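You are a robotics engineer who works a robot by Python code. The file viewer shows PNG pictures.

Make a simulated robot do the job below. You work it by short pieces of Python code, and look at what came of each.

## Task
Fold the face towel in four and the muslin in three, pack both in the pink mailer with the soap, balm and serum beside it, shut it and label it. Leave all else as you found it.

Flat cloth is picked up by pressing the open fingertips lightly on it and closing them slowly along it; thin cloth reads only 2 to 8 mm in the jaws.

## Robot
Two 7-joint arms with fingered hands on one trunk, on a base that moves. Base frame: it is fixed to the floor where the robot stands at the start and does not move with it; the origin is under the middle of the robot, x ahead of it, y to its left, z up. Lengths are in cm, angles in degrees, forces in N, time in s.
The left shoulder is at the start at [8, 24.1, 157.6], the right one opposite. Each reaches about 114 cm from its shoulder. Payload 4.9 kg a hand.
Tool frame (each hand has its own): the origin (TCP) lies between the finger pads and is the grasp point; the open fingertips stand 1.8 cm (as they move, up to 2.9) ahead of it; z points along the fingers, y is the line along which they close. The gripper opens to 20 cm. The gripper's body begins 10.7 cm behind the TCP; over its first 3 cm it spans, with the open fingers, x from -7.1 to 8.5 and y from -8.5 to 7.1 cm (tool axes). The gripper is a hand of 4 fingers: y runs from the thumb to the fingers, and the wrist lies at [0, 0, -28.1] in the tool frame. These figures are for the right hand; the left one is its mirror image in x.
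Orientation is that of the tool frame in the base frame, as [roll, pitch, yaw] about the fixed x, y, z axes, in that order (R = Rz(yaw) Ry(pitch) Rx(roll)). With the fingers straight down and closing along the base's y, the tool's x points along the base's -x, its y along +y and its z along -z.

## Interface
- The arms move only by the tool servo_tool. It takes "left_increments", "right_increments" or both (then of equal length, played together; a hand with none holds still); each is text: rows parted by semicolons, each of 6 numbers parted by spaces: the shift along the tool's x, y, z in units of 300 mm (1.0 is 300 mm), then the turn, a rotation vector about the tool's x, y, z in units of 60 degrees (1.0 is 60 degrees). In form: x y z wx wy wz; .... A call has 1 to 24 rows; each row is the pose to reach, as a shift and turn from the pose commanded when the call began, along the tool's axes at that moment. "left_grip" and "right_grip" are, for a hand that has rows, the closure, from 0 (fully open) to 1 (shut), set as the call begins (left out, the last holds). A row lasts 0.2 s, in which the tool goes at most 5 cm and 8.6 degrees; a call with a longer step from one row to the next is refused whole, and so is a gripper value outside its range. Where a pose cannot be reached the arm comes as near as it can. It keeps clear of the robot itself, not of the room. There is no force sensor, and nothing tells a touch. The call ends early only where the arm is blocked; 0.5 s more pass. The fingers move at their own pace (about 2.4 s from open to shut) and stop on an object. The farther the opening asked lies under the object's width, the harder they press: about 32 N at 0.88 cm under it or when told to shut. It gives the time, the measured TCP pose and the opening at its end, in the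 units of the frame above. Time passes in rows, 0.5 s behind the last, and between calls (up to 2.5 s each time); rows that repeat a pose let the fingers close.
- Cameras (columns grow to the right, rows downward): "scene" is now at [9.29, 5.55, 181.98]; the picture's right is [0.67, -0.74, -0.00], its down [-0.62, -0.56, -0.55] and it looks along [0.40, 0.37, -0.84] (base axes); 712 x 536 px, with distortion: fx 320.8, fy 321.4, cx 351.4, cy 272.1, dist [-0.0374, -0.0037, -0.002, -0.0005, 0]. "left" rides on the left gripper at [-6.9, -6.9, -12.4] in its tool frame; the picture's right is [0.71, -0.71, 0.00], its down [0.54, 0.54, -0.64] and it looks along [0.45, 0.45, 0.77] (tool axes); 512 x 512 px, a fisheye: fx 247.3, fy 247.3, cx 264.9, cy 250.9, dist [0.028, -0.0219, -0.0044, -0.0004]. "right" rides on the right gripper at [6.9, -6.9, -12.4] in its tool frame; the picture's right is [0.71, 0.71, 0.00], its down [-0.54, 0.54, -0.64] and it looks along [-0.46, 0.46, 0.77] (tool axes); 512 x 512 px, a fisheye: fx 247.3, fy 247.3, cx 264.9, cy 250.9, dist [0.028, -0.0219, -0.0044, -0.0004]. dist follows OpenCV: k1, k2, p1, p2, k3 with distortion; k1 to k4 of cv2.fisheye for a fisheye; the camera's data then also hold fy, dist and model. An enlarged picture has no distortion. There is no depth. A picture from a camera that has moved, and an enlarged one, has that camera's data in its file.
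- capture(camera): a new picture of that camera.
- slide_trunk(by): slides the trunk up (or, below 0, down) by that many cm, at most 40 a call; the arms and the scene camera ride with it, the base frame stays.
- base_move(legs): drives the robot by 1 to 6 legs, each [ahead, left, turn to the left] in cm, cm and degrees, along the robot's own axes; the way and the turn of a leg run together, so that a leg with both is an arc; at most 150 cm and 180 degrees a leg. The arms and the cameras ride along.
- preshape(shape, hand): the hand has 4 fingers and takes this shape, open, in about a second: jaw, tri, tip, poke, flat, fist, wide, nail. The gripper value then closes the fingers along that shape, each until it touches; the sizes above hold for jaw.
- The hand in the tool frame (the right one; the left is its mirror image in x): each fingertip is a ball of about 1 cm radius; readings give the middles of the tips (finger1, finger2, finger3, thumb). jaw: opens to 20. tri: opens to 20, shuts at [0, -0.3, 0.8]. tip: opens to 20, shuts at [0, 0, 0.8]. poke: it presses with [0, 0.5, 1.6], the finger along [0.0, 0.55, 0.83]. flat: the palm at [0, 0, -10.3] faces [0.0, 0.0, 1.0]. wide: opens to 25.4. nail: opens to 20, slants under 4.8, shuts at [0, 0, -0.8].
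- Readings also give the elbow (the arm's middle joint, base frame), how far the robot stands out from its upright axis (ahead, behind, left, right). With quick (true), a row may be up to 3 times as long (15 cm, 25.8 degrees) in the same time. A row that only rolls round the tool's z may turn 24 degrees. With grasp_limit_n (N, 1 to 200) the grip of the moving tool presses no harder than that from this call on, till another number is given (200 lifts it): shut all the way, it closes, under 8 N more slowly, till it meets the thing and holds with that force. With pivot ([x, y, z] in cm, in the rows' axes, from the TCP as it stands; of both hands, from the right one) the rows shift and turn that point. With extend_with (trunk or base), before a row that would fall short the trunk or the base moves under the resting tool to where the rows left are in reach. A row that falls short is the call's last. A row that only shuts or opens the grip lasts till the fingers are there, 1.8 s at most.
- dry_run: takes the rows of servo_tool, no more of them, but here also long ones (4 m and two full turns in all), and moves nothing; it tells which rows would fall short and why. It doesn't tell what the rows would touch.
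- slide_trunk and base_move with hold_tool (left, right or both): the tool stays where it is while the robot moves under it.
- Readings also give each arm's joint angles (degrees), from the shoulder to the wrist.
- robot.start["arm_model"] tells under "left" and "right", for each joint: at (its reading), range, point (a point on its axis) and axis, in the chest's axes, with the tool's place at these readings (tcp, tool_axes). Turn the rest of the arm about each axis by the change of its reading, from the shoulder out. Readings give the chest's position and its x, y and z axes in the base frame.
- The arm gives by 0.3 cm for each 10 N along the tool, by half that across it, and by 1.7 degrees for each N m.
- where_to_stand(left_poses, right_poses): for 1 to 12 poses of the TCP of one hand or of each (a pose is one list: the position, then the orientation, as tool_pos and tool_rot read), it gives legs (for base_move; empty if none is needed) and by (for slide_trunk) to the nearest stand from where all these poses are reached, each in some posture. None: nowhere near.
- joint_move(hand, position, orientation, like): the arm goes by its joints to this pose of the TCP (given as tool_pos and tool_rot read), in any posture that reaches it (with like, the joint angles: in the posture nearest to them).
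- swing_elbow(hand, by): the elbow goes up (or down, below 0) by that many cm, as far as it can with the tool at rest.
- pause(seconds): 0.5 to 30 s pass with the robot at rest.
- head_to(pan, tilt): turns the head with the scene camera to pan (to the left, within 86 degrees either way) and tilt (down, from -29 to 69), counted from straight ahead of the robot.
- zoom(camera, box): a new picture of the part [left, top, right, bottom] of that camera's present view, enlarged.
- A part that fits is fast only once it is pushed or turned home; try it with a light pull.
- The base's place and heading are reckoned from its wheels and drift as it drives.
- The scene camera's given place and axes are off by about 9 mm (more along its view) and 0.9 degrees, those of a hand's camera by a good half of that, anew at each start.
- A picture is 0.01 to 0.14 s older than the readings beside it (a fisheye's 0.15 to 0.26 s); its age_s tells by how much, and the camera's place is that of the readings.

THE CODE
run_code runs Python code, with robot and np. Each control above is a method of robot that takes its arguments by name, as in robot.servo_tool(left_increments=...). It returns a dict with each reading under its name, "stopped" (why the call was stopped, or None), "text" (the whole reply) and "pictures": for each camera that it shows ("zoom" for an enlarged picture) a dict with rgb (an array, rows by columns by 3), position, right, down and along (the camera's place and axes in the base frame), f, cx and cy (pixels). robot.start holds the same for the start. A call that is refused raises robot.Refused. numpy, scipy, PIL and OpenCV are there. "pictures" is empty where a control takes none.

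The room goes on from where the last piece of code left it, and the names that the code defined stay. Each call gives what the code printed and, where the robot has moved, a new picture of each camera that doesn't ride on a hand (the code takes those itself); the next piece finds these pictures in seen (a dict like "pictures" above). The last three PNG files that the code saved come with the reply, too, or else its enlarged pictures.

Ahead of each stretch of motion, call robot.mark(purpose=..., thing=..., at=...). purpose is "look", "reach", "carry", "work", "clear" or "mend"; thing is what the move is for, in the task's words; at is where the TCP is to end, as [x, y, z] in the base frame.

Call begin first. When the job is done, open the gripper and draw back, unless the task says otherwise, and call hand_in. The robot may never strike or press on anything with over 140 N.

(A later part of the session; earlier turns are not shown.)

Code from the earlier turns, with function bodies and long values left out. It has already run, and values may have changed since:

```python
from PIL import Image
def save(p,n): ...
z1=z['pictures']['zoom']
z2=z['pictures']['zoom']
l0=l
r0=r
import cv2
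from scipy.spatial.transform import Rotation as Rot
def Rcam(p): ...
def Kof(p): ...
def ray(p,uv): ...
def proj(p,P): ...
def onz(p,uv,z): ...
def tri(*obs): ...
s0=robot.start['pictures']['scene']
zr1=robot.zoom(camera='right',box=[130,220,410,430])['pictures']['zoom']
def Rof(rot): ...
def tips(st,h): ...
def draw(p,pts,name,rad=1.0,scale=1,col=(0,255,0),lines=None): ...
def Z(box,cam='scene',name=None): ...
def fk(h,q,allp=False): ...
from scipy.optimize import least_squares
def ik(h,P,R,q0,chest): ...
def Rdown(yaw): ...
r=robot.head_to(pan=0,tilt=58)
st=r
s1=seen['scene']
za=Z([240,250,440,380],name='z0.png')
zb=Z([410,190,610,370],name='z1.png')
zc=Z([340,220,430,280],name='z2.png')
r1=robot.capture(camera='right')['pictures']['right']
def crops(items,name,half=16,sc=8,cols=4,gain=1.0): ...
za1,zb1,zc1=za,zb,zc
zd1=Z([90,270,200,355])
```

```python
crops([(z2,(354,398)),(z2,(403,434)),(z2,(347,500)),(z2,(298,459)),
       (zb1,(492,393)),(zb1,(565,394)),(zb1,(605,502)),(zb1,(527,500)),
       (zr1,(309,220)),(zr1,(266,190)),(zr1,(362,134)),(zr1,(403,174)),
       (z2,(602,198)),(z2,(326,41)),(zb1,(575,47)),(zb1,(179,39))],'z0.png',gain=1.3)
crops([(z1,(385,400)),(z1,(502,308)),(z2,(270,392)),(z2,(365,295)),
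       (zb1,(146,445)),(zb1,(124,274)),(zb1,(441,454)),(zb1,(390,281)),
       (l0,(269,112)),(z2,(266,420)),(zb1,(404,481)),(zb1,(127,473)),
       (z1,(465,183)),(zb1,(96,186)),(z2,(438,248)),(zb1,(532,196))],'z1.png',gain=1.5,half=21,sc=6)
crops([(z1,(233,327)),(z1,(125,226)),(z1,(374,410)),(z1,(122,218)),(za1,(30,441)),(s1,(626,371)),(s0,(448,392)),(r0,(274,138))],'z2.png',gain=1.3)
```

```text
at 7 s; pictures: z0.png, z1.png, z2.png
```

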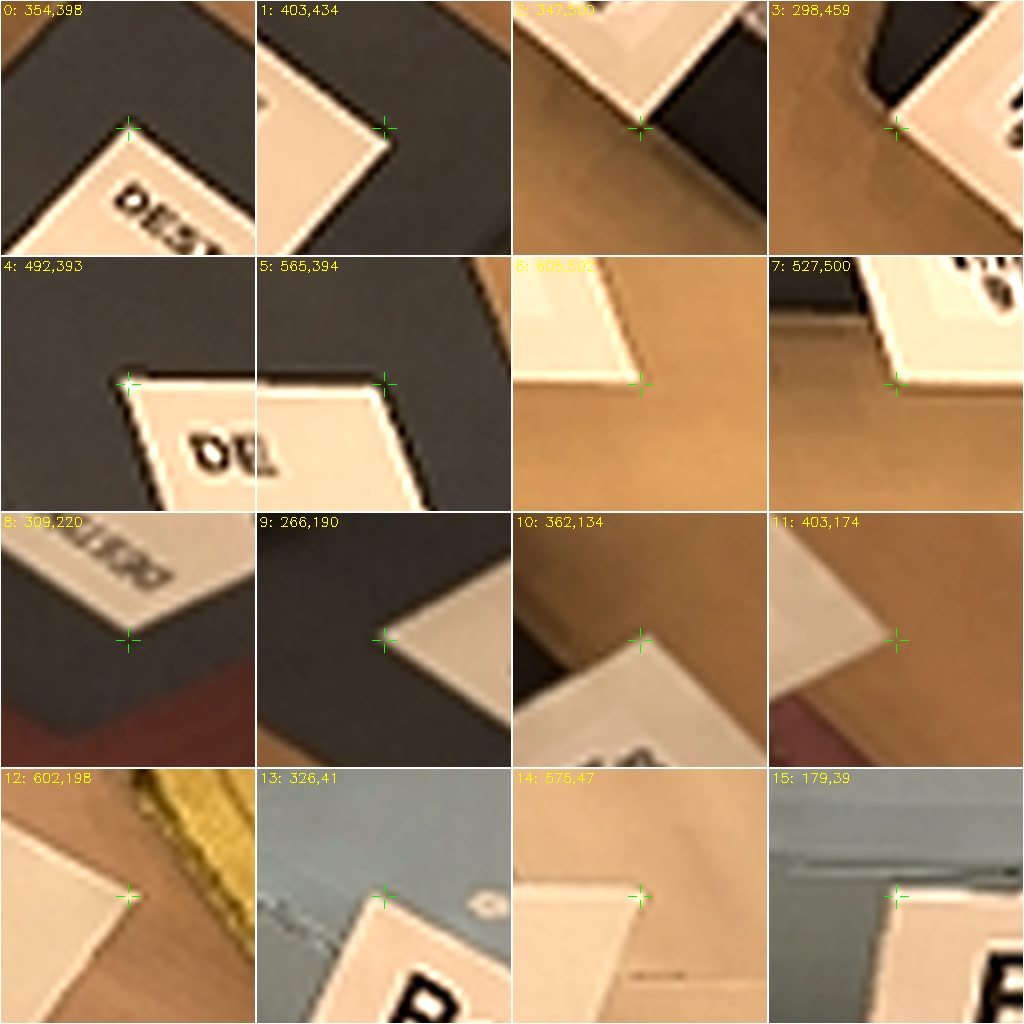

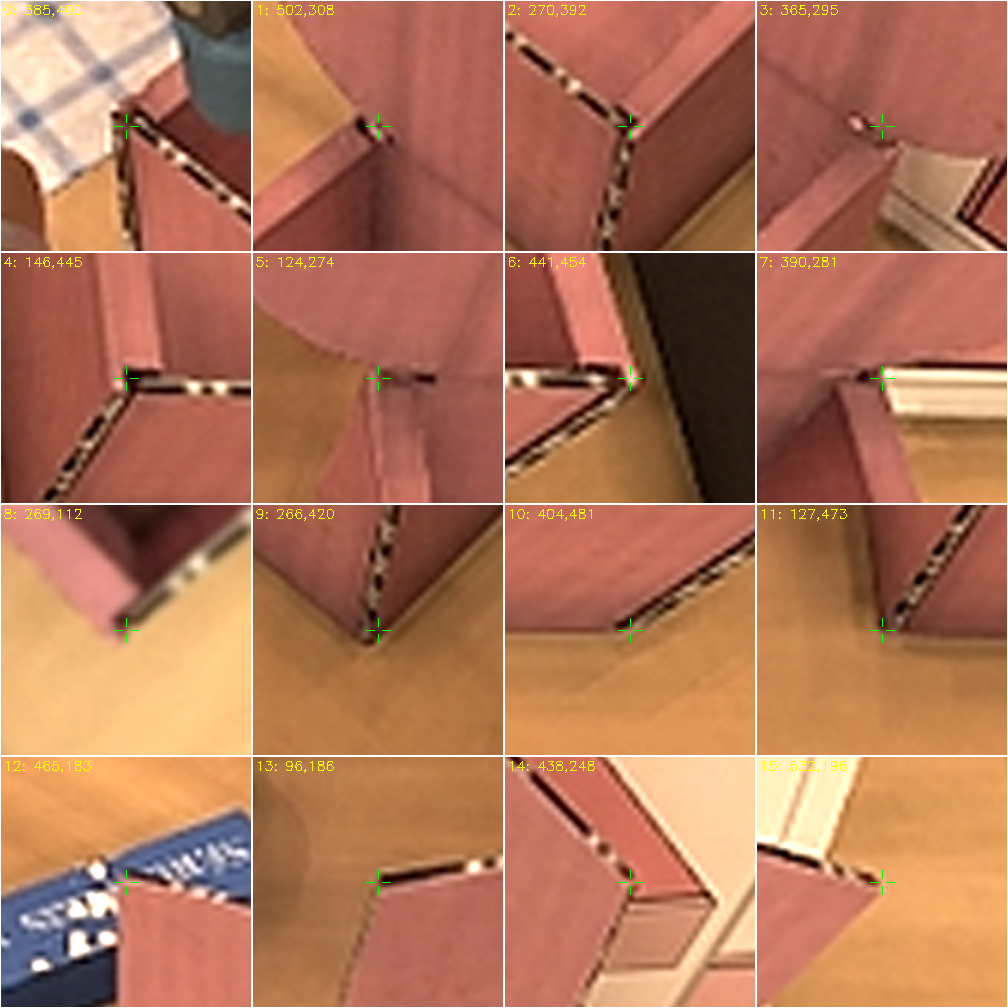

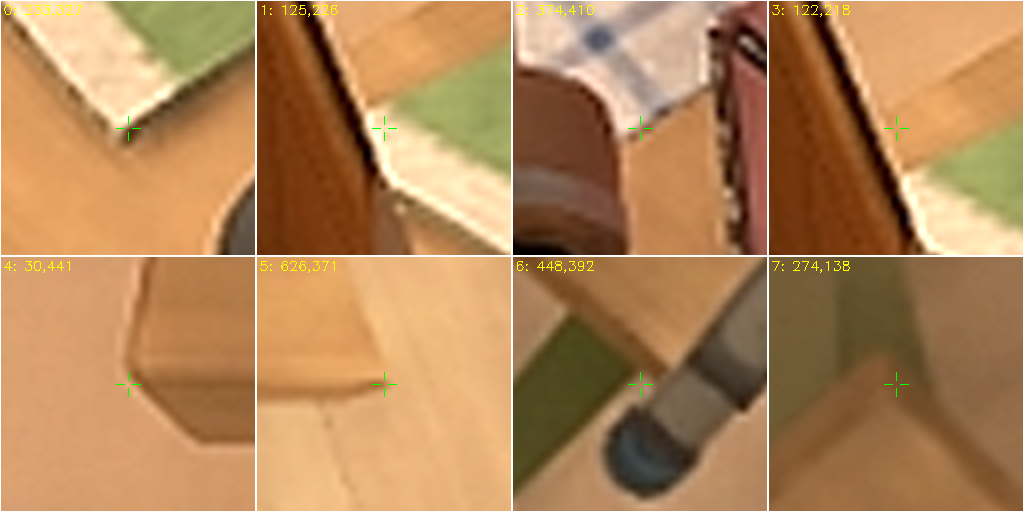

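```python
def zpic(s,box):  # rebuild a scene zoom's data
    return None
st0=robot.start; st1=st
OBS=[]  # (pic,cam,stand,uv,name,sigma)
def add(p,cam,stand,d,sig):
    for n,uv in d.items(): OBS.append((p,cam,stand,np.array(uv,float),n,sig))
add(r1,'right',1,dict(tFR=(326.7,142.7),tFL=(413,270.5),tBR=(178,267.7),tBL=(291,335.7),mFR=(169.2,6.5),mFL=(301,126.5),mBL=(183.3,231),mBR=(74.2,141.6)),0.8)
add(l0,'left',0,dict(mFR=(251.2,139.7),mFL=(161.3,226.7),mBR=(141,37.2),tFR=(155.5,241.6),bFL=(268.3,112.7)),0.8)
add(za1,'scene',1,dict(tFL=(61,398.5),tFR=(374.8,410.7),tBL=(120.5,129.3),mBR=(633.5,208.3)),1.2)
add(z1,'scene',0,dict(tFR=(232,327.5),bFL=(383.3,399),wL=(464,182)),1.2)
add(z2,'scene',0,dict(lBL=(354,397.7),lBR=(404,436),lFR=(347,499.5),lFL=(297,457.7),cR=(602.5,198),cL=(324.5,40.7),bFR=(270.5,393),bFRb=(265,422),wR=(438.3,250)),1.0)
add(zb1,'scene',1,dict(lBL=(490.7,392.5),lBR=(564.3,394.5),lFR=(605,502),lFL=(527,500),cR=(575.7,45.7),cL=(178.5,38),bFL=(145.3,445.5),bFR=(441.7,454.5),bFRb=(403.5,482),wL=(95.7,186),wR=(532,196.5)),1.0)
add(zr1,'right',0,dict(lBL=(309.3,219),lBR=(265.7,189.7),lFR=(362.8,133.3),lFL=(402,173.5)),1.0)
# tips (pic,cam,stand,uv,state,hand,idx,sigma)
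TIP=[(r1,'right',1,(126,120),st1,'right',3,3),(r1,'right',1,(406,122),st1,'right',0,3),(r1,'right',1,(176.5,310),st1,'right',2,2),(r1,'right',1,(353,310),st1,'right',1,2),
     (l0,'left',0,(122,95),st0,'left',0,3),(l0,'left',0,(418,103),st0,'left',3,3),(l0,'left',0,(171.5,302),st0,'left',1,2),(l0,'left',0,(358,304),st0,'left',2,2),
     (za1,'scene',1,(411,409),st1,'right',0,2.5),(za1,'scene',1,(274,272),st1,'right',1,2.5),(zd1,'scene',1,(537,203),st1,'left',3,4),(zd1,'scene',1,(187,436),st1,'left',2,4)]
def corrected(p,mnt,dst=None,base=None):
    R=Rcam(p); pos=np.array(p['position'],float)+R.T@mnt[:3]; R=Rot.from_rotvec(np.radians(mnt[3:])).as_matrix()@R
    if dst is not None:
        Q=Rot.from_euler('z',dst[2],degrees=True).as_matrix(); b=np.array([base[0],base[1],0.])
        pos=Q@(pos-b)+b+[dst[0],dst[1],0]; R=R@Q.T
    q=dict(p); q['position']=pos; q['right'],q['down'],q['along']=R; return q
BASE={0:(-0.12,0.28)}
def solveBA(stands=[0],flat=['tFR','tFL','tBR','tBL','mFR','mFL','mBL','mBR'],verbose=True,extra=None):
    names=sorted({o[4] for o in OBS}); P0=[]
    for n in names:
        ob=[(o[0],o[3]) for o in OBS if o[4]==n]
        P0.append(tri(*ob)[0] if len(ob)>1 and n not in flat else onz(ob[0][0],ob[0][1],81))
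    ns=len(stands); x0=np.r_[np.zeros(18+3*ns),0.3,0,81,np.ravel(P0)]; k=18+3*ns
    def unpack(x):
        return dict(scene=x[:6],left=x[6:12],right=x[12:18]),{s:x[18+3*i:21+3*i] for i,s in enumerate(stands)},x[k:k+3],dict(zip(names,x[k+3:].reshape(-1,3)))
    def f(x,rep=False):
        M,D,(dr,dz,zt),P=unpack(x); res=[]; cache={}
        for p,cam,s,uv,n,sig in OBS:
            if id(p) not in cache: cache[id(p)]=corrected(p,M[cam],D.get(s),BASE.get(s))
            e=(proj(cache[id(p)],P[n])[0]-uv); res+=list(e/sig)
            if rep and np.abs(e/sig).max()>1.2: print('  res',cam,s,n,e)
        for p,cam,s,uv,S,h,i,sig in TIP:
            t=np.array(S[h+'_fingertips'][i],float); t[:2]*=1+dr/np.hypot(*t[:2]); t[2]+=dz
            e=proj(corrected(p,M[cam]),np.array(S[h+'_tool_pos'])+Rof(S[h+'_tool_rot'])@t)[0]-uv; res+=list(e/sig)
            if rep and np.abs(e/sig).max()>1.2: print('  tip',cam,h,i,e)
        res+=list(M['scene']/[.6,.6,1.0,.7,.7,.7])+list(M['left']/[.4,.4,.6,.4,.4,.4])+list(M['right']/[.4,.4,.6,.4,.4,.4])
        for s in stands: res+=list(D[s]/[1.5,1.5,1.0])
        res+=[(dr-.3)/.3,dz/.4]+[(P[n][2]-zt-(0.3 if n[0]=='t' else 0.15))/0.15 for n in flat if n in P]
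        if extra: res+=extra(P,zt)
        return np.array(res)
    s=least_squares(f,x0,loss='soft_l1',f_scale=2); M,D,ex,P=unpack(s.x)
    if verbose:
        f(s.x,True); print(M,D,ex,s.cost)
        sd=np.sqrt(np.diag(np.linalg.inv(s.jac.T@s.jac))); print('sd',sd[:k+3])
        for n in names: print(n,P[n])
    return M,D,ex,P
ex1=lambda P,zt:[(P['bFRb'][2]-zt)/.2,(P['bFL'][2]-P['bFR'][2])/.15,(P['lBL'][2]-P['lBR'][2])/.1,(P['cL'][2]-P['cR'][2])/.15]
MNT,DST,EX,PT=solveBA(extra=ex1)
```

```text
tip right right 3 [-4.57  3.38]
  tip left left 0 [-5.44  3.45]
  tip left left 1 [ 0.75 -2.57]
{'scene': array([-0.14,  0.15,  0.28, -0.71,  0.83,  0.69]), 'left': array([-0.44,  0.87,  1.44, -0.01, -0.41,  0.82]), 'right': array([-0.11, -0.04,  0.14, -0.33, -0.03,  0.11])} {0: array([ 0.11, -1.32,  0.39])} [ 0.31 -0.07 82.16] 21.538450654151188
sd [0.28 0.36 0.32 0.2  0.16 0.1  0.15 0.22 0.27 0.28 0.33 0.29 0.14 0.21 0.26 0.25 0.24 0.18 0.18 0.22 0.14 0.09 0.29 0.35]
bFL [53.67 58.97 90.51]
bFR [53.44 29.21 90.52]
bFRb [53.41 29.17 82.18]
cL [ 92.9   54.58 108.66]
cR [ 92.42  12.47 108.67]
lBL [60.8  21.34 89.49]
lBR [60.72 13.67 89.5 ]
lFL [49.36 21.43 89.35]
lFR [49.26 13.81 89.38]
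mBL [73.42 83.43 82.31]
mBR [72.54 62.76 82.26]
mFL [52.49 84.37 82.29]
mFR [51.64 63.78 82.32]
tBL [ 80.5  114.85  82.45]
tBR [80.08 86.73 82.46]
tFL [ 52.16 115.84  82.44]
tFR [51.56 87.7  82.51]
wL [ 74.1   65.09 107.17]
wR [ 73.67  22.67 107.01]
at 7 s; pictures: none, as the robot has not moved
```

```python
from scipy.spatial.transform import Slerp
from scipy.interpolate import PchipInterpolator
CMD={}
def sync(r,hs=('left','right')):
    for h in hs: CMD[h]=(np.array(r[h+'_tool_pos'],float),Rof(r[h+'_tool_rot']))
sync(st)
def rows_of(h,poses,ref=None):
    P0,R0=ref or CMD[h]; out=[]
    for P,R in poses:
        d=R0.T@(np.array(P)-P0)/30; w=np.degrees(Rot.from_matrix(R0.T@R).as_rotvec())/60
        out.append(' '.join('%.5f'%v for v in np.r_[d,w]))
    return '; '.join(out)
def curve(h,wps,start=None):
    # smooth curve through waypoints [(P,R)], densely sampled
    W=[start or CMD[h]]+[(np.array(P,float),R) for P,R in wps]
    Ps=np.array([w[0] for w in W]); Rs=Rot.from_matrix([w[1] for w in W])
    return Ps,Rs
def plan(wp,v=4.0,w=7.5,n=None,ease=True,lin=False):
    # wp: {hand:[(P,R),...]} same count per hand; returns {hand:[poses]}
    C={h:curve(h,x) for h,x in wp.items()}; m=len(next(iter(wp.values())))
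    seg=np.zeros(m)
    for Ps,Rs in C.values():
        seg=np.maximum(seg,np.maximum(np.linalg.norm(np.diff(Ps,axis=0),axis=1)/v,np.degrees((Rs[:-1].inv()*Rs[1:]).magnitude())/w))
    seg=np.maximum(seg,1e-3); T=np.r_[0,np.cumsum(seg)]
    N=n or max(1,int(np.ceil(T[-1]*(1.2 if ease else 1))))
    while True:
        u=np.arange(1,N+1)/N
        if ease:
            a=1/6; u=np.where(u<a,u*u/(2*a),np.where(u>1-a,1-a-(1-u)**2/(2*a),u-a/2))/(1-a)
        t=np.clip(u*T[-1],0,T[-1]); out={}; ok=True
        for h,(Ps,Rs) in C.items():
            P=np.array([np.interp(t,T,Ps[:,i]) for i in range(3)]).T if (lin or m==1) else PchipInterpolator(T,Ps)(t)
            R=Slerp(T,Rs)(t); out[h]=list(zip(P,R.as_matrix()))
            PP=np.vstack([Ps[:1],P]); RR=Rot.concatenate([Rs[:1],R])
            if np.linalg.norm(np.diff(PP,axis=0),axis=1).max()>4.9 or np.degrees((RR[:-1].inv()*RR[1:]).magnitude()).max()>8.5: ok=False
        if ok: return out
        N+=1
def rep(r,hs):
    for h in hs:
        P=np.array(r[h+'_tool_pos']); R=Rof(r[h+'_tool_rot'])
        print(h,P,r[h+'_tool_rot'],'err',P-CMD[h][0],'rot err',np.degrees(Rot.from_matrix(R@CMD[h][1].T).as_rotvec()),'w',r[h+'_width'],'q',r[h+'_joint angles'])
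    if r['stopped']: print('STOPPED',r['stopped'])
def run(pl,grip=None,quiet=False,**kw):
    global st
    N=len(next(iter(pl.values()))); k=int(np.ceil(N/24)); b=np.linspace(0,N,k+1).round().astype(int)
    for i in range(k):
        a=dict(kw)
        for h,ps in pl.items():
            a[h+'_increments']=rows_of(h,ps[b[i]:b[i+1]])
            if grip is not None and i==0:
                g=grip.get(h) if isinstance(grip,dict) else grip
                if g is not None: a[h+'_grip']=float(g)
        r=robot.servo_tool(**a); st=r
        for h,ps in pl.items(): CMD[h]=(np.array(ps[b[i+1]-1][0],float),ps[b[i+1]-1][1])
        if r['stopped']:
            rep(r,pl); print(r['text']); sync(r,pl); raise RuntimeError('stopped: '+str(r['stopped']))
    if not quiet: rep(r,pl)
    return r
def go(wp,grip=None,v=4.0,w=7.5,n=None,ease=True,lin=False,**kw): return run(plan(wp,v,w,n,ease,lin),grip,**kw)
def dry(wp):
    r=robot.dry_run(**{h+'_increments':rows_of(h,x) for h,x in wp.items()}); print(r['text']); return r
def G(wd): return 1-wd/20.
def cal(p,cam): return corrected(p,MNT[cam])
def cap(cam): 
    p=robot.capture(camera=cam)['pictures'][cam]; return p
ZT=82.2
ch=st['chest position']
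for yaw in (75,105,-75,-105):
  for h,Ps in [('left',[[77,113,84],[54,114,84]]),('right',[[77,89,84],[54,89,84]])]:
    for P in Ps:
        q=np.array(st[h+'_joint angles'])
        for y in np.linspace(0,yaw,5): q,e=ik(h,P,Rdown(y),q,ch)
        print(yaw,h,P,q.round(0),round(e,2))
```

```text
75 left [77, 113, 84] [-12.  22.  25.  68.  -9. -88. 154.] 0.0
75 left [54, 114, 84] [ 21. -10. -11. 104.  -2. -94. 154.] 0.0
75 right [77, 89, 84] [ -15.   32.  -21.   51.   11.  -82. -133.] 0.0
75 right [54, 89, 84] [ -24.    2.  -14.   92.    1.  -94. -127.] 0.0
105 left [77, 113, 84] [-32.  30.  61.  68. -26. -84. 172.] 0.0
105 left [54, 114, 84] [ 66. -16. -45. 104. -11. -93. 172.] 0.0
105 right [77, 89, 84] [ -13.   33.  -26.   51.   14.  -82. -162.] 0.0
105 right [54, 89, 84] [ -23.    2.  -15.   92.    1.  -94. -157.] 0.0
-75 left [77, 113, 84] [  4.  20.   1.  68.  -0. -88.  10.] 0.0
-75 left [54, 114, 84] [  5. -10.   3. 104.   1. -94.   7.] 0.0
-75 right [77, 89, 84] [-28.  31.   6.  51.  -3. -82.   9.] 0.0
-75 right [54, 89, 84] [-27.   2. -11.  92.   0. -94.  23.] 0.0
-105 left [77, 113, 84] [  7.  20.  -4.  68.   1. -88. -19.] 0.0
-105 left [54, 114, 84] [  2. -10.   6. 104.   1. -94. -22.] 0.0
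-105 right [77, 89, 84] [-31.  31.  11.  51.  -6. -82.  37.] 0.0
-105 right [54, 89, 84] [-27.   2. -11.  92.   0. -94.  53.] 0.0
at 7 s; pictures: none, as the robot has not moved
```

```python
robot.mark(purpose='reach',thing='face towel',at=[77,89,86])
r=robot.preshape(shape='tip',hand='right'); print(r['right_fingertips'],r['right_width'])
r=robot.preshape(shape='tip',hand='left'); print(r['text']); st=r
r2=cap('right'); save(r2,'r.png')
```

```text
[[14.48, 0.02, -1.18], [0.01, 10.96, 0.83], [-14.51, 0.01, -1.15], [-0.01, -11.01, 0.84]] 19.99
clock: 8.7
left_tool_pos: [59.09, 147.47, 102.6]
left_tool_rot: [-179.9, -0.1, -179.9]
left_width: 20.0
left_shape: tip
left_fingertips: [[-14.44, -0.06, -1.21], [0.02, 11.01, 0.85], [14.52, 0.06, -1.22], [0.03, -10.99, 0.78]]
left_joint angles: [26.0, 20.2, 21.2, 96.7, -7.9, -115.4, 40.6]
left_elbow: [32.86, 118.06, 117.0]
right_tool_pos: [58.29, 84.65, 97.92]
right_tool_rot: [-179.9, 0.0, -179.9]
right_width: 19.94
right_shape: tip
right_fingertips: [[14.64, -0.06, -1.35], [0.01, 10.96, 0.83], [-14.64, -0.01, -1.31], [-0.01, -11.01, 0.84]]
right_joint angles: [-21.7, 5.7, -9.4, 107.8, 1.0, -113.4, -58.5]
right_elbow: [24.49, 63.71, 113.74]
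trunk travel left (down, up): [-59.4, 24.6]
robot x, y, heading: [8.56, 84.09, -0.0]
stands out: [66.5, 30.0, 75.3, 34.0]
chest position: [8.96, 84.42, 157.65]
chest axes: [[1.0, 0.0027, -0.0031], [-0.0027, 1.0, -0.0017], [0.0031, 0.0017, 1.0]]
head pan, tilt: [0.1, 58.0]
at 9 s; pictures: scene, r.png
```

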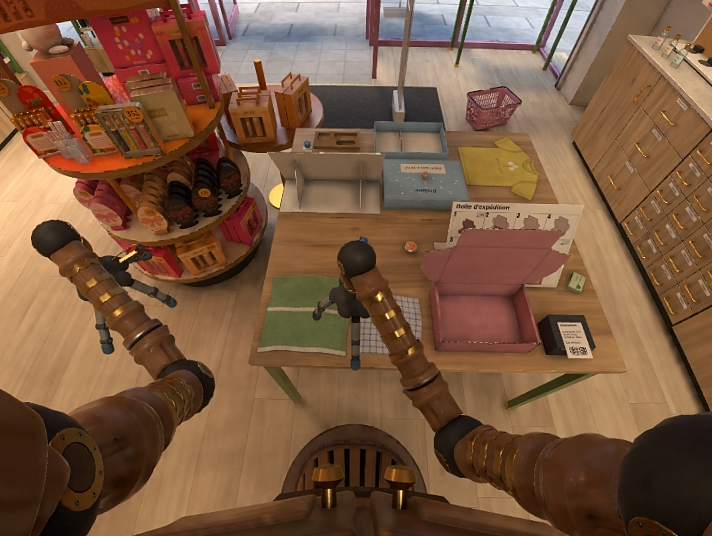

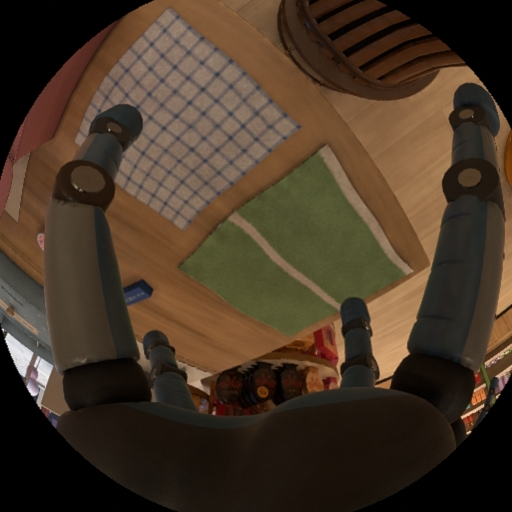

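```python
ex=(PT['tBR']+PT['tBL']-PT['tFR']-PT['tFL']); ex[2]=0; ex/=np.linalg.norm(ex); ey=np.array([-ex[1],ex[0],0]); ez=np.array([0,0,1.])
def at(P,z): return np.array([P[0],P[1],z],float)
gR=PT['tBR']-3.4*ex+2.2*ey; gL=PT['tBL']-3.4*ex-2.2*ey; print(ex,gR,gL)
R70=Rdown(70)
def tilt(R,a): return R@Rot.from_euler('x',a,degrees=True).as_matrix()
print(tilt(R70,30)[:,2])
wp={'left':[(at(gL,92)+[-3,4,0],Rdown(62)),(at(gL,87),R70)],'right':[(at(gR,92)+[-2,-1,0],Rdown(62)),(at(gR,87),R70)]}
pl=plan(wp); print(len(pl['left']))
r=robot.dry_run(**{h+'_increments':rows_of(h,x) for h,x in pl.items()}); print(r['text'])
r=dry({'left':[(at(gL,87),R70),(at(gL,84),R70),(at(gL-14*ex,95),R70),(at(gL-23*ex,85),tilt(R70,30))],'right':[(at(gR,87),R70),(at(gR,84),R70),(at(gR-14*ex,95),R70),(at(gR-23*ex,85),tilt(R70,30))]})
```

```text
[ 1.   -0.03  0.  ] [76.76 89.05 82.46] [ 77.03 112.76  82.45]
[ 0.47 -0.17 -0.87]
13
every row is in reach
left fingertips at the last pose, as now bent (base frame): [[81.9, 126.3, 88.4], [66.6, 116.4, 86.4], [72.0, 99.0, 88.4], [87.3, 108.9, 86.4]]
right fingertips at the last pose, as now bent (base frame): [[71.6, 75.3, 88.3], [66.4, 92.7, 86.2], [81.6, 102.7, 88.3], [87.0, 85.2, 86.2]]
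every row is in reach
left fingertips at the last pose, as now bent (base frame): [[58.3, 127.2, 86.2], [45.4, 116.5, 79.0], [48.4, 100.0, 86.2], [63.3, 110.0, 90.0]]
right fingertips at the last pose, as now bent (base frame): [[48.0, 76.3, 86.2], [45.1, 92.9, 78.9], [58.0, 103.7, 86.2], [63.0, 86.4, 89.8]]
at 9 s; pictures: scene
```

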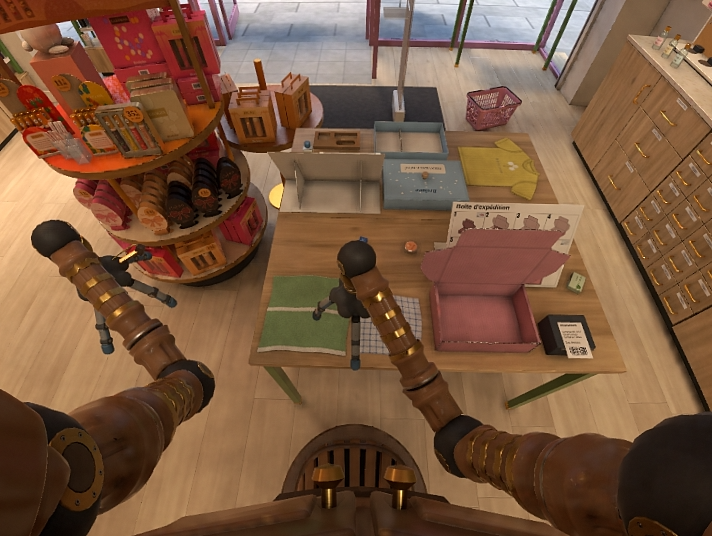

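```python
robot.mark(purpose='reach',thing='face towel',at=list(at(gR,84.2)))
r=run(pl,grip=G(4.2)); print(r['left_fingertips'],r['right_fingertips'],r['chest position'])
r3=cap('right'); l3=cap('left'); st3=st
T0=[PT[k] for k in ('tFR','tFL','tBL','tBR','tFR')]
draw(cal(r3,'right'),list(tips(st,'right')),'r.png',scale=2,lines=[T0]); draw(cal(l3,'left'),list(tips(st,'left')),'l.png',scale=2,lines=[T0])
```

```text
left [ 76.98 112.65  87.16] [-179.9, 0.1, -109.9] err [-0.05 -0.11  0.16] rot err [ 0.06 -0.13  0.1 ] w 4.28 q [-21.4, 22.1, 36.8, 75.0, -13.1, -92.5, 146.0]
right [76.58 88.96 87.02] [179.8, 0.0, -109.9] err [-0.18 -0.09  0.02] rot err [0.07 0.19 0.1 ] w 4.11 q [-15.2, 29.4, -18.3, 60.4, 9.0, -88.4, -128.8]
[[-14.59, 0.0, -1.42], [-0.03, 2.96, 0.8], [14.44, 0.04, -1.1], [0.06, -3.07, 0.78]] [[14.64, -0.06, -1.35], [-0.01, 3.0, 0.77], [-14.64, -0.01, -1.31], [0.01, -3.05, 0.8]] [9.28, 84.31, 157.76]
at 12 s; pictures: scene, r.png, l.png
```

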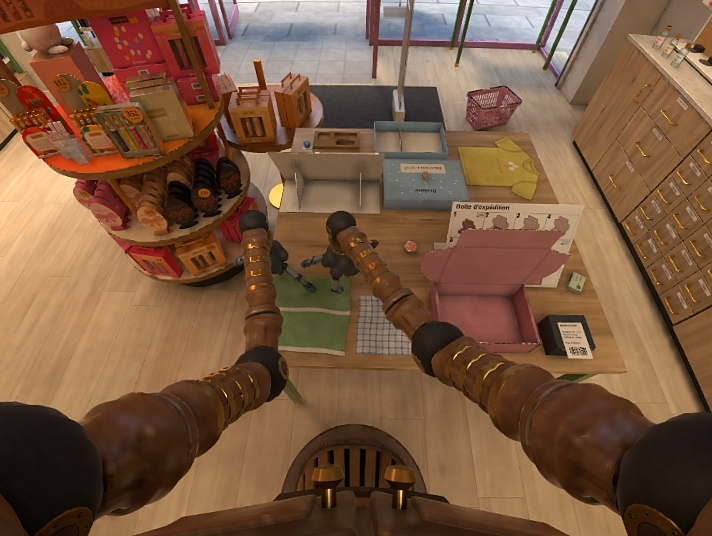

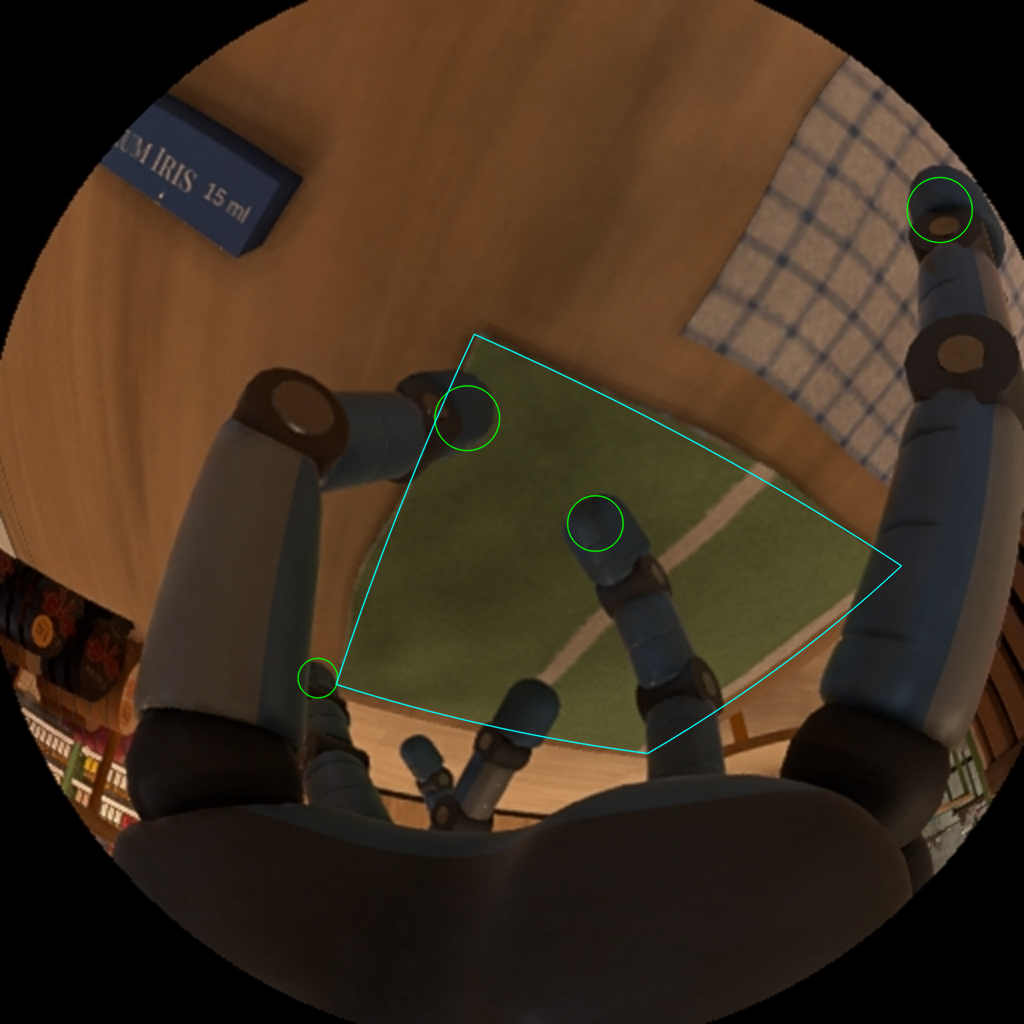

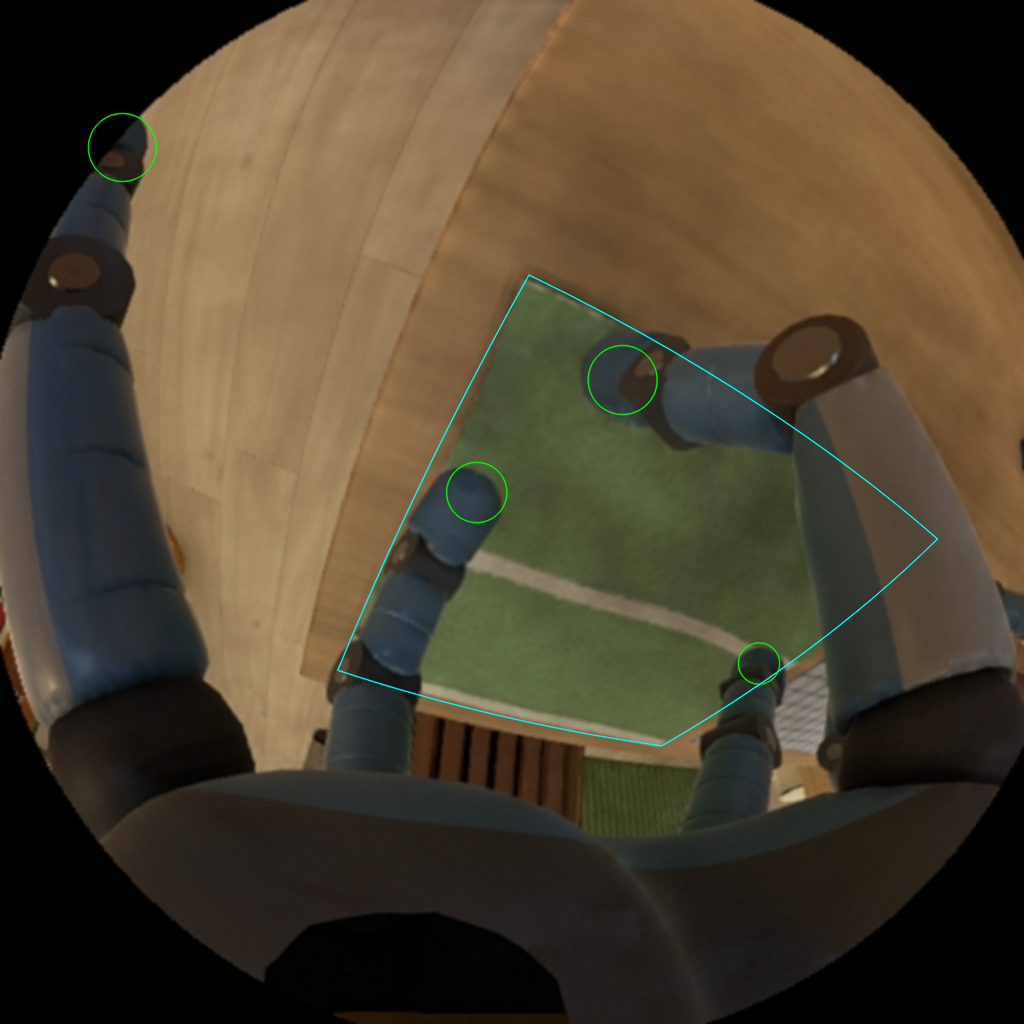

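```python
add(r3,'right',1,dict(tBR=(236.8,166.3),mBL=(341,166.3),tFL=(322.5,376)),1.0)
add(l3,'left',1,dict(tBL=(263,138.7)),1.0)
MNT,DST,EX,PT=solveBA(extra=ex1,verbose=False); print(EX,MNT,PT['tBR'],PT['tBL'])
r=go({'left':[(at(gL,84.1),R70)],'right':[(at(gR,84.1),R70)]},v=1.0); print(r['left_fingertips'],r['right_fingertips'])
```

```text
[ 0.32 -0.07 82.18] {'scene': array([-0.13,  0.12,  0.3 , -0.68,  0.84,  0.69]), 'left': array([-0.41,  0.85,  1.44,  0.01, -0.41,  0.83]), 'right': array([-0.14, -0.04,  0.14, -0.33, -0.08,  0.11])} [80.08 86.71 82.46] [ 80.41 114.83  82.5 ]
left [ 76.97 112.54  84.21] [-180.0, 0.0, -109.9] err [-0.06 -0.22  0.11] rot err [-0.  -0.   0.1] w 4.25 q [-20.5, 22.5, 36.9, 70.4, -13.3, -88.6, 146.0]
right [76.79 89.06 84.16] [179.8, 0.0, -109.9] err [0.03 0.01 0.06] rot err [0.07 0.19 0.1 ] w 4.11 q [-15.9, 30.4, -18.4, 54.7, 9.4, -83.8, -128.9]
[[-14.59, 0.0, -1.42], [-0.03, 2.96, 0.8], [14.44, 0.04, -1.1], [0.06, -3.07, 0.78]] [[14.64, -0.06, -1.35], [-0.01, 3.0, 0.77], [-14.64, -0.01, -1.31], [0.01, -3.05, 0.8]]
at 14 s; pictures: scene
```

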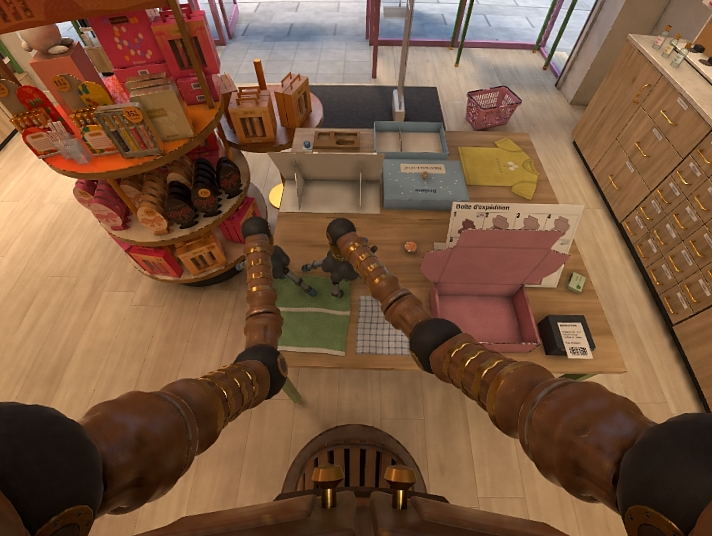

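```python
r=go({'left':[(at(gL,83.7),R70)],'right':[(at(gR,83.7),R70)]},n=1); print(r['left_fingertips'],r['right_fingertips'])
r4=cap('right'); l4=cap('left')
def both(name='h.png',sc=1.0,pts=None,lines=None,gain=1.0):
    global pl_,pr_
    pl_=cap('left'); pr_=cap('right'); ims=[]
    for p,h in ((pl_,'left'),(pr_,'right')):
        draw(cal(p,h),pts or [],'/tmp/t.png',scale=sc,lines=lines,rad=0.2); ims.append(np.array(Image.open('/tmp/t.png')))
    Image.fromarray(np.clip(np.hstack(ims)*gain,0,255).astype(np.uint8)).save(name)
both(sc=1.5,gain=1.3)
```

```text
left [ 77.   112.58  84.08] [-180.0, 0.0, -109.9] err [-0.03 -0.18  0.38] rot err [-0.  -0.   0.1] w 4.25 q [-20.5, 22.6, 36.9, 69.9, -13.3, -88.1, 146.1]
right [76.69 89.09 84.11] [179.9, 0.1, -110.0] err [-0.07  0.04  0.41] rot err [0.13 0.06 0.  ] w 4.25 q [-16.0, 30.4, -18.4, 54.5, 9.3, -83.5, -128.9]
[[-14.59, 0.0, -1.42], [-0.03, 2.96, 0.8], [14.44, 0.04, -1.1], [0.06, -3.07, 0.78]] [[14.64, -0.06, -1.35], [-0.01, 3.0, 0.77], [-14.64, -0.01, -1.31], [0.01, -3.05, 0.8]]
at 14 s; pictures: scene, t.png, h.png
```

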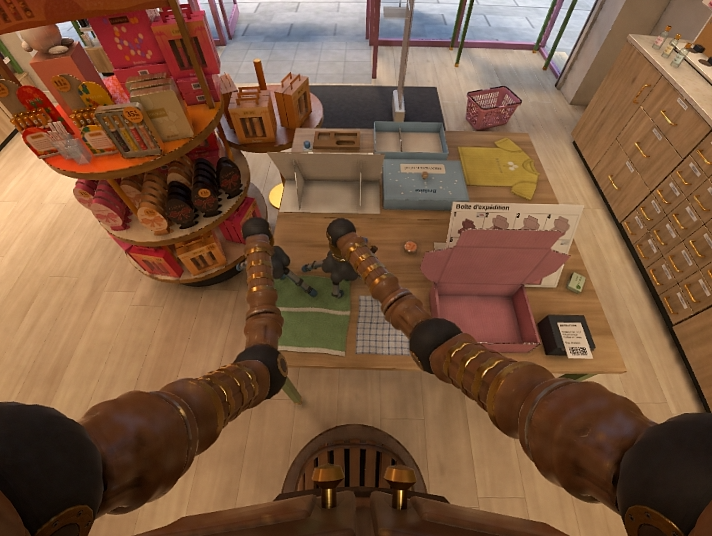

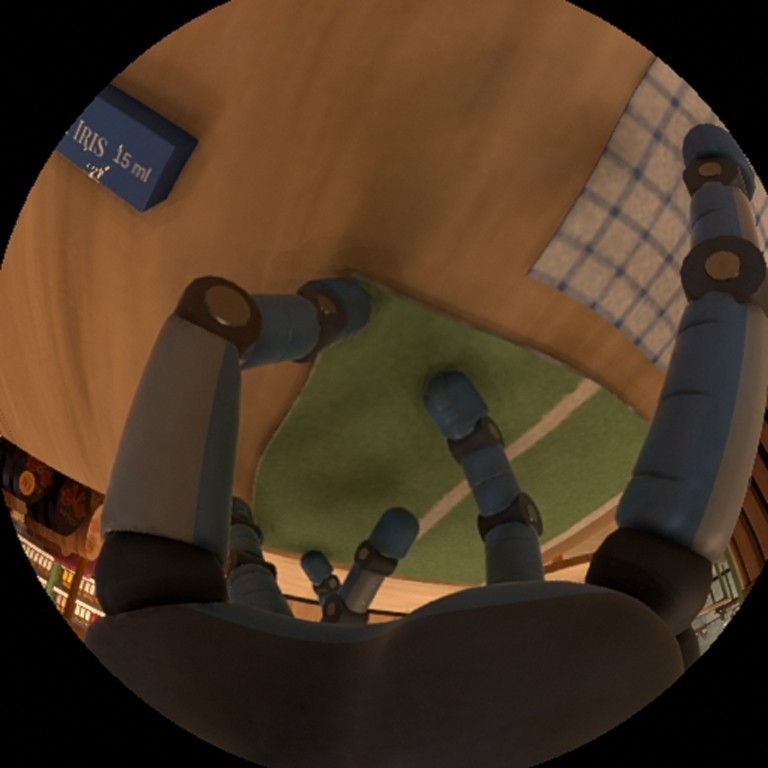

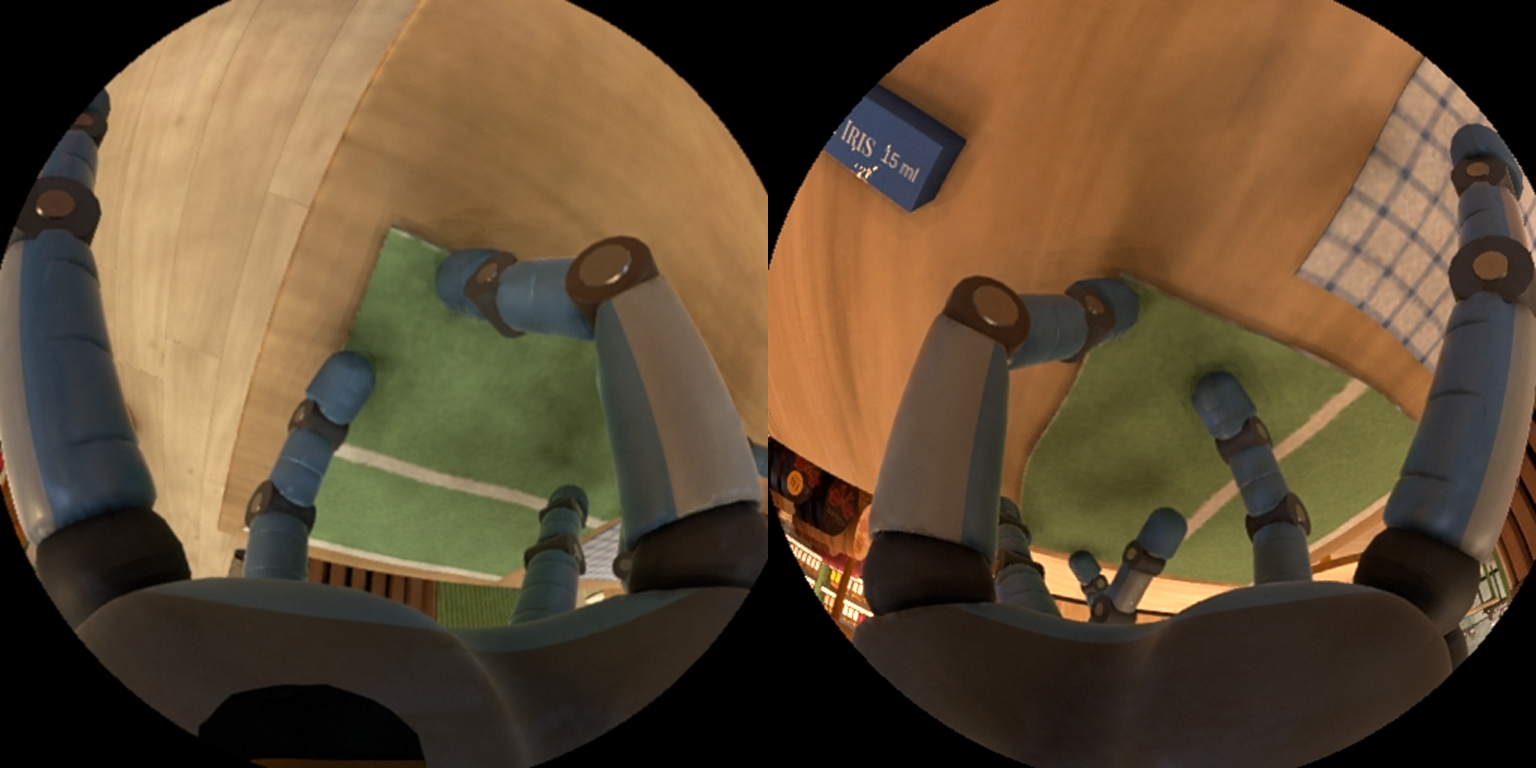

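```python
robot.mark(purpose='work',thing='face towel',at=list(at(gR,84.0)))
pl={'left':[(at(gL,83.92),R70)]*7,'right':[(at(gR,83.92),R70)]*7}
r=run(pl,grip=1.0,grasp_limit_n=7.5); print(r['left_fingertips'],r['right_fingertips'])
def draw(p,pts,name,rad=1.0,scale=1,col=(0,255,0),lines=None):
    im=np.ascontiguousarray(p['rgb'].copy())
    if scale!=1: im=cv2.resize(im,None,fx=scale,fy=scale,interpolation=cv2.INTER_CUBIC)
    for P in pts:
        uv=(proj(p,P)[0]+0.5)*scale-0.5; r=p['f']*rad/np.linalg.norm(np.array(P)-p['position'])*scale
        if np.abs(uv).max()<1e4: cv2.circle(im,(int(round(uv[0]*8)),int(round(uv[1]*8))),int(max(r,1)*8),col,1,cv2.LINE_AA,3)
    for L in (lines or []):
        L=np.array(L,float); Q=np.concatenate([np.linspace(L[i],L[i+1],20) for i in range(len(L)-1)])
        uv=np.clip((proj(p,Q)+0.5)*scale-0.5,-1e4,1e4)
        cv2.polylines(im,[np.round(uv*8).astype(np.int32)],False,(0,255,255),1,cv2.LINE_AA,3)
    if name: Image.fromarray(im).save(name)
    return im
def both(name='h.png',sc=1.5,pts=None,lines=None,gain=1.3):
    global pl_,pr_
    pl_=cap('left'); pr_=cap('right')
    ims=[draw(cal(p,h),pts or [],None,scale=sc,lines=lines,rad=0.2) for p,h in ((pl_,'left'),(pr_,'right'))]
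    Image.fromarray(np.clip(np.hstack(ims)*gain,0,255).astype(np.uint8)).save(name)
both()
```

```text
left [ 76.93 112.58  84.24] [-180.0, 0.0, -109.9] err [-0.1  -0.18  0.32] rot err [-0.  -0.   0.1] w 0.02 q [-20.5, 22.6, 36.8, 70.1, -13.3, -88.4, 146.1]
right [76.57 89.04 84.26] [179.6, 0.1, -110.1] err [-0.19 -0.01  0.34] rot err [ 0.23  0.34 -0.1 ] w 0.0 q [-15.9, 30.3, -18.4, 54.8, 9.5, -83.8, -129.0]
[[-14.59, 0.0, -1.42], [-0.04, 1.38, 1.0], [14.29, 0.02, -1.01], [0.05, -1.11, 0.99]] [[14.64, -0.06, -1.35], [-0.01, 1.31, 0.83], [-14.64, -0.01, -1.31], [-0.04, -1.01, 0.9]]
at 16 s; pictures: scene, h.png
```

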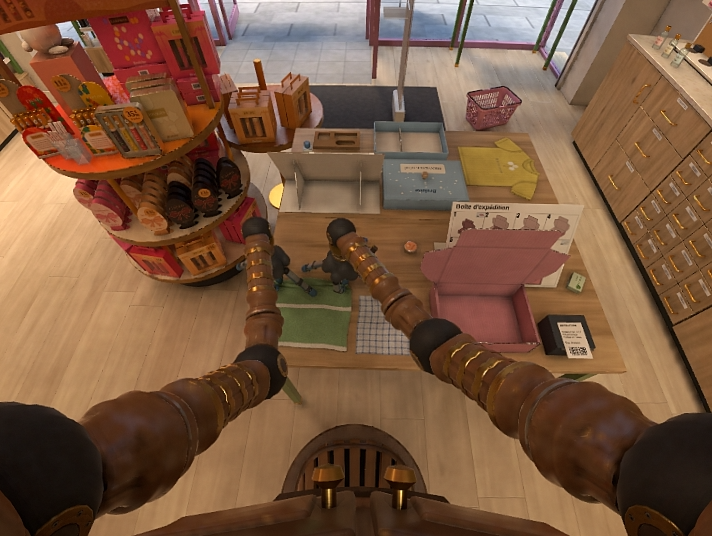

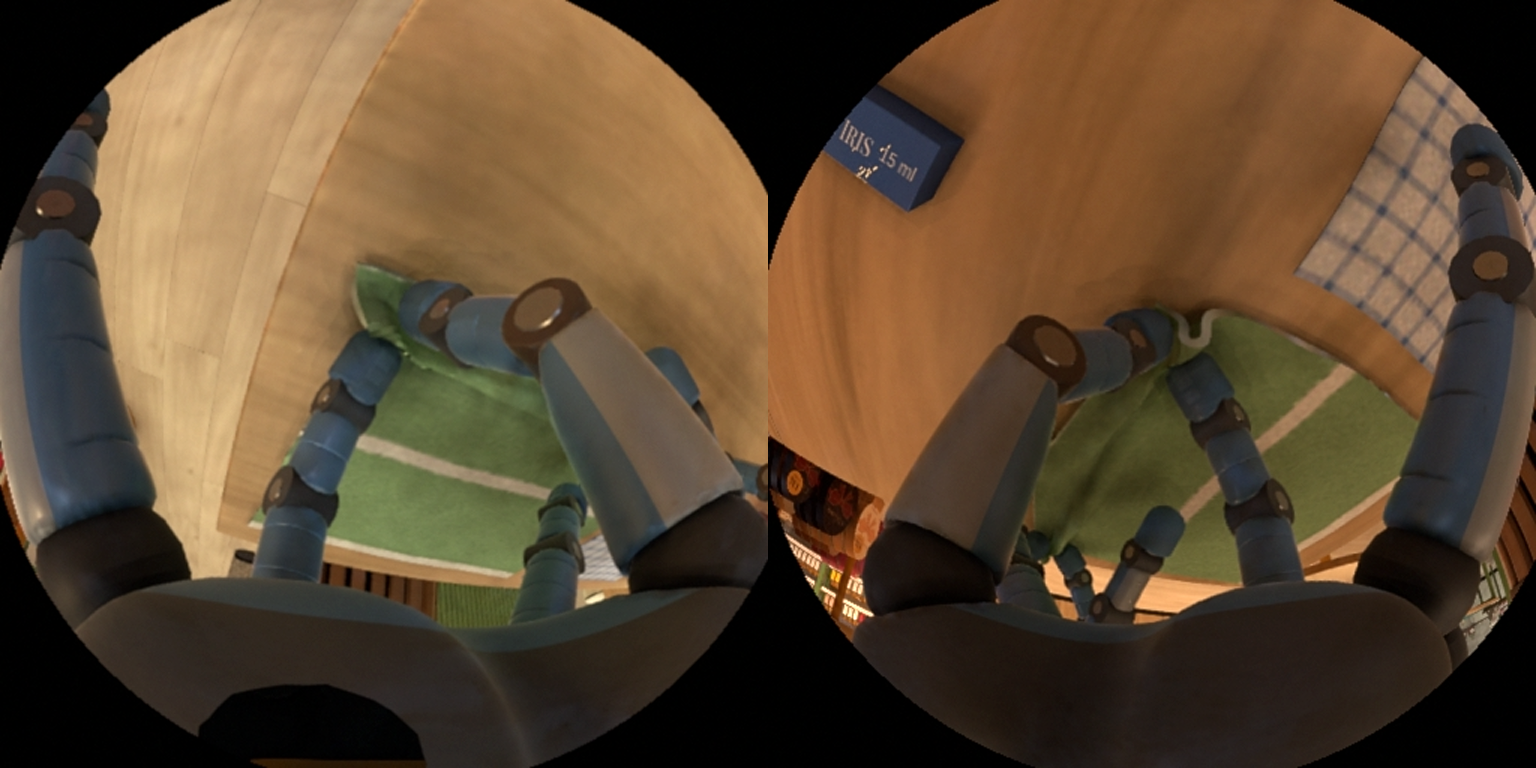

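```python
def topview(p,name,x=(44,92),y=(55,122),z=82.3,sc=14,pts=None,lines=None,gain=1.0):
    H=int((x[1]-x[0])*sc); W=int((y[1]-y[0])*sc)
    X,Y=np.meshgrid(x[1]-(np.arange(H)+.5)/sc,y[1]-(np.arange(W)+.5)/sc,indexing='ij')
    uv=proj(p,np.stack([X.ravel(),Y.ravel(),np.full(X.size,z)],1)).reshape(H,W,2).astype(np.float32)
    im=cv2.remap(np.ascontiguousarray(p['rgb']),uv[...,0],uv[...,1],cv2.INTER_CUBIC)
    im=np.clip(im*float(gain),0,255).astype(np.uint8); ov=im.copy()
    for gx in range(int(np.ceil(x[0]/5))*5,int(x[1])+1,5):
        v=int((x[1]-gx)*sc); cv2.line(ov,(0,v),(W,v),(255,255,255),1); cv2.putText(im,str(gx),(2,v-2),0,0.45,(255,255,0),1); cv2.putText(ov,str(gx),(2,v-2),0,0.45,(255,255,0),1)
    for gy in range(int(np.ceil(y[0]/5))*5,int(y[1])+1,5):
        u=int((y[1]-gy)*sc); cv2.line(ov,(u,0),(u,H),(255,255,255),1); cv2.putText(im,str(gy),(u+2,12),0,0.45,(255,255,0),1); cv2.putText(ov,str(gy),(u+2,12),0,0.45,(255,255,0),1)
    im=cv2.addWeighted(im,0.75,ov,0.25,0)
    for P in (pts or []): cv2.circle(im,(int((y[1]-P[1])*sc),int((x[1]-P[0])*sc)),3,(0,255,0),-1)
    if name: Image.fromarray(im).save(name)
    return im
def ZS(x,y,z=82.3,name=None):
    s=cal(cap('scene'),'scene'); uv=proj(s,[[a,b,z] for a in x for b in y]); lo=np.maximum(uv.min(0)-3,0); hi=np.minimum(uv.max(0)+3,[711,535])
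    return cal(Z([lo[0],lo[1],hi[0],hi[1]],name=name),'scene')
def top(x=(44,92),y=(55,122),z=82.3,name='top.png',sc=14,**k):
    p=ZS(x,y,z); topview(p,name,x,y,z,sc,**k); return p
top(x=(46,86),y=(80,122),name='top0.png',sc=16)
def arcpts(angs,rad=9.6,hz=8.4):
    return [(-(rad-rad*np.cos(np.radians(a)))*ex+ez*hz*np.sin(np.radians(a))) for a in angs]
angs=[25,50,75,100,125,145]
wp={h:[(at(g,84.1)+d,tilt(R70,max(0,a-50)*0.25)) for a,d in zip(angs,arcpts(angs))] for h,g in (('left',gL),('right',gR))}
robot.mark(purpose='work',thing='face towel',at=list(wp['right'][-1][0]))
r=go(wp,v=2.0,w=5); print(r['left_fingertips'],r['right_fingertips'])
both(); p=ZS((44,86),(80,122),name='z0.png')
```

```text
left [ 59.53 113.13  89.03] [-156.4, -0.3, -110.0] err [-0.04 -0.23  0.11] rot err [-0.23  0.24 -0.  ] w 0.02 q [-29.8, -19.8, 32.7, 113.5, 19.0, -74.3, 159.1]
right [59.08 89.55 88.83] [-156.5, -0.1, -110.1] err [-0.22 -0.1  -0.09] rot err [-0.01  0.27 -0.1 ] w 0.0 q [-17.7, 0.8, -28.7, 97.7, -21.2, -88.7, -114.6]
[[-11.6, 0.06, 0.59], [0.02, 1.15, 0.9], [11.49, 0.04, 0.65], [0.02, -0.94, 1.08]] [[11.59, 0.02, 0.6], [0.05, 1.15, 0.9], [-11.51, 0.02, 0.58], [0.07, -0.96, 1.06]]
at 20 s; pictures: scene, top0.png, h.png, z0.png
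```

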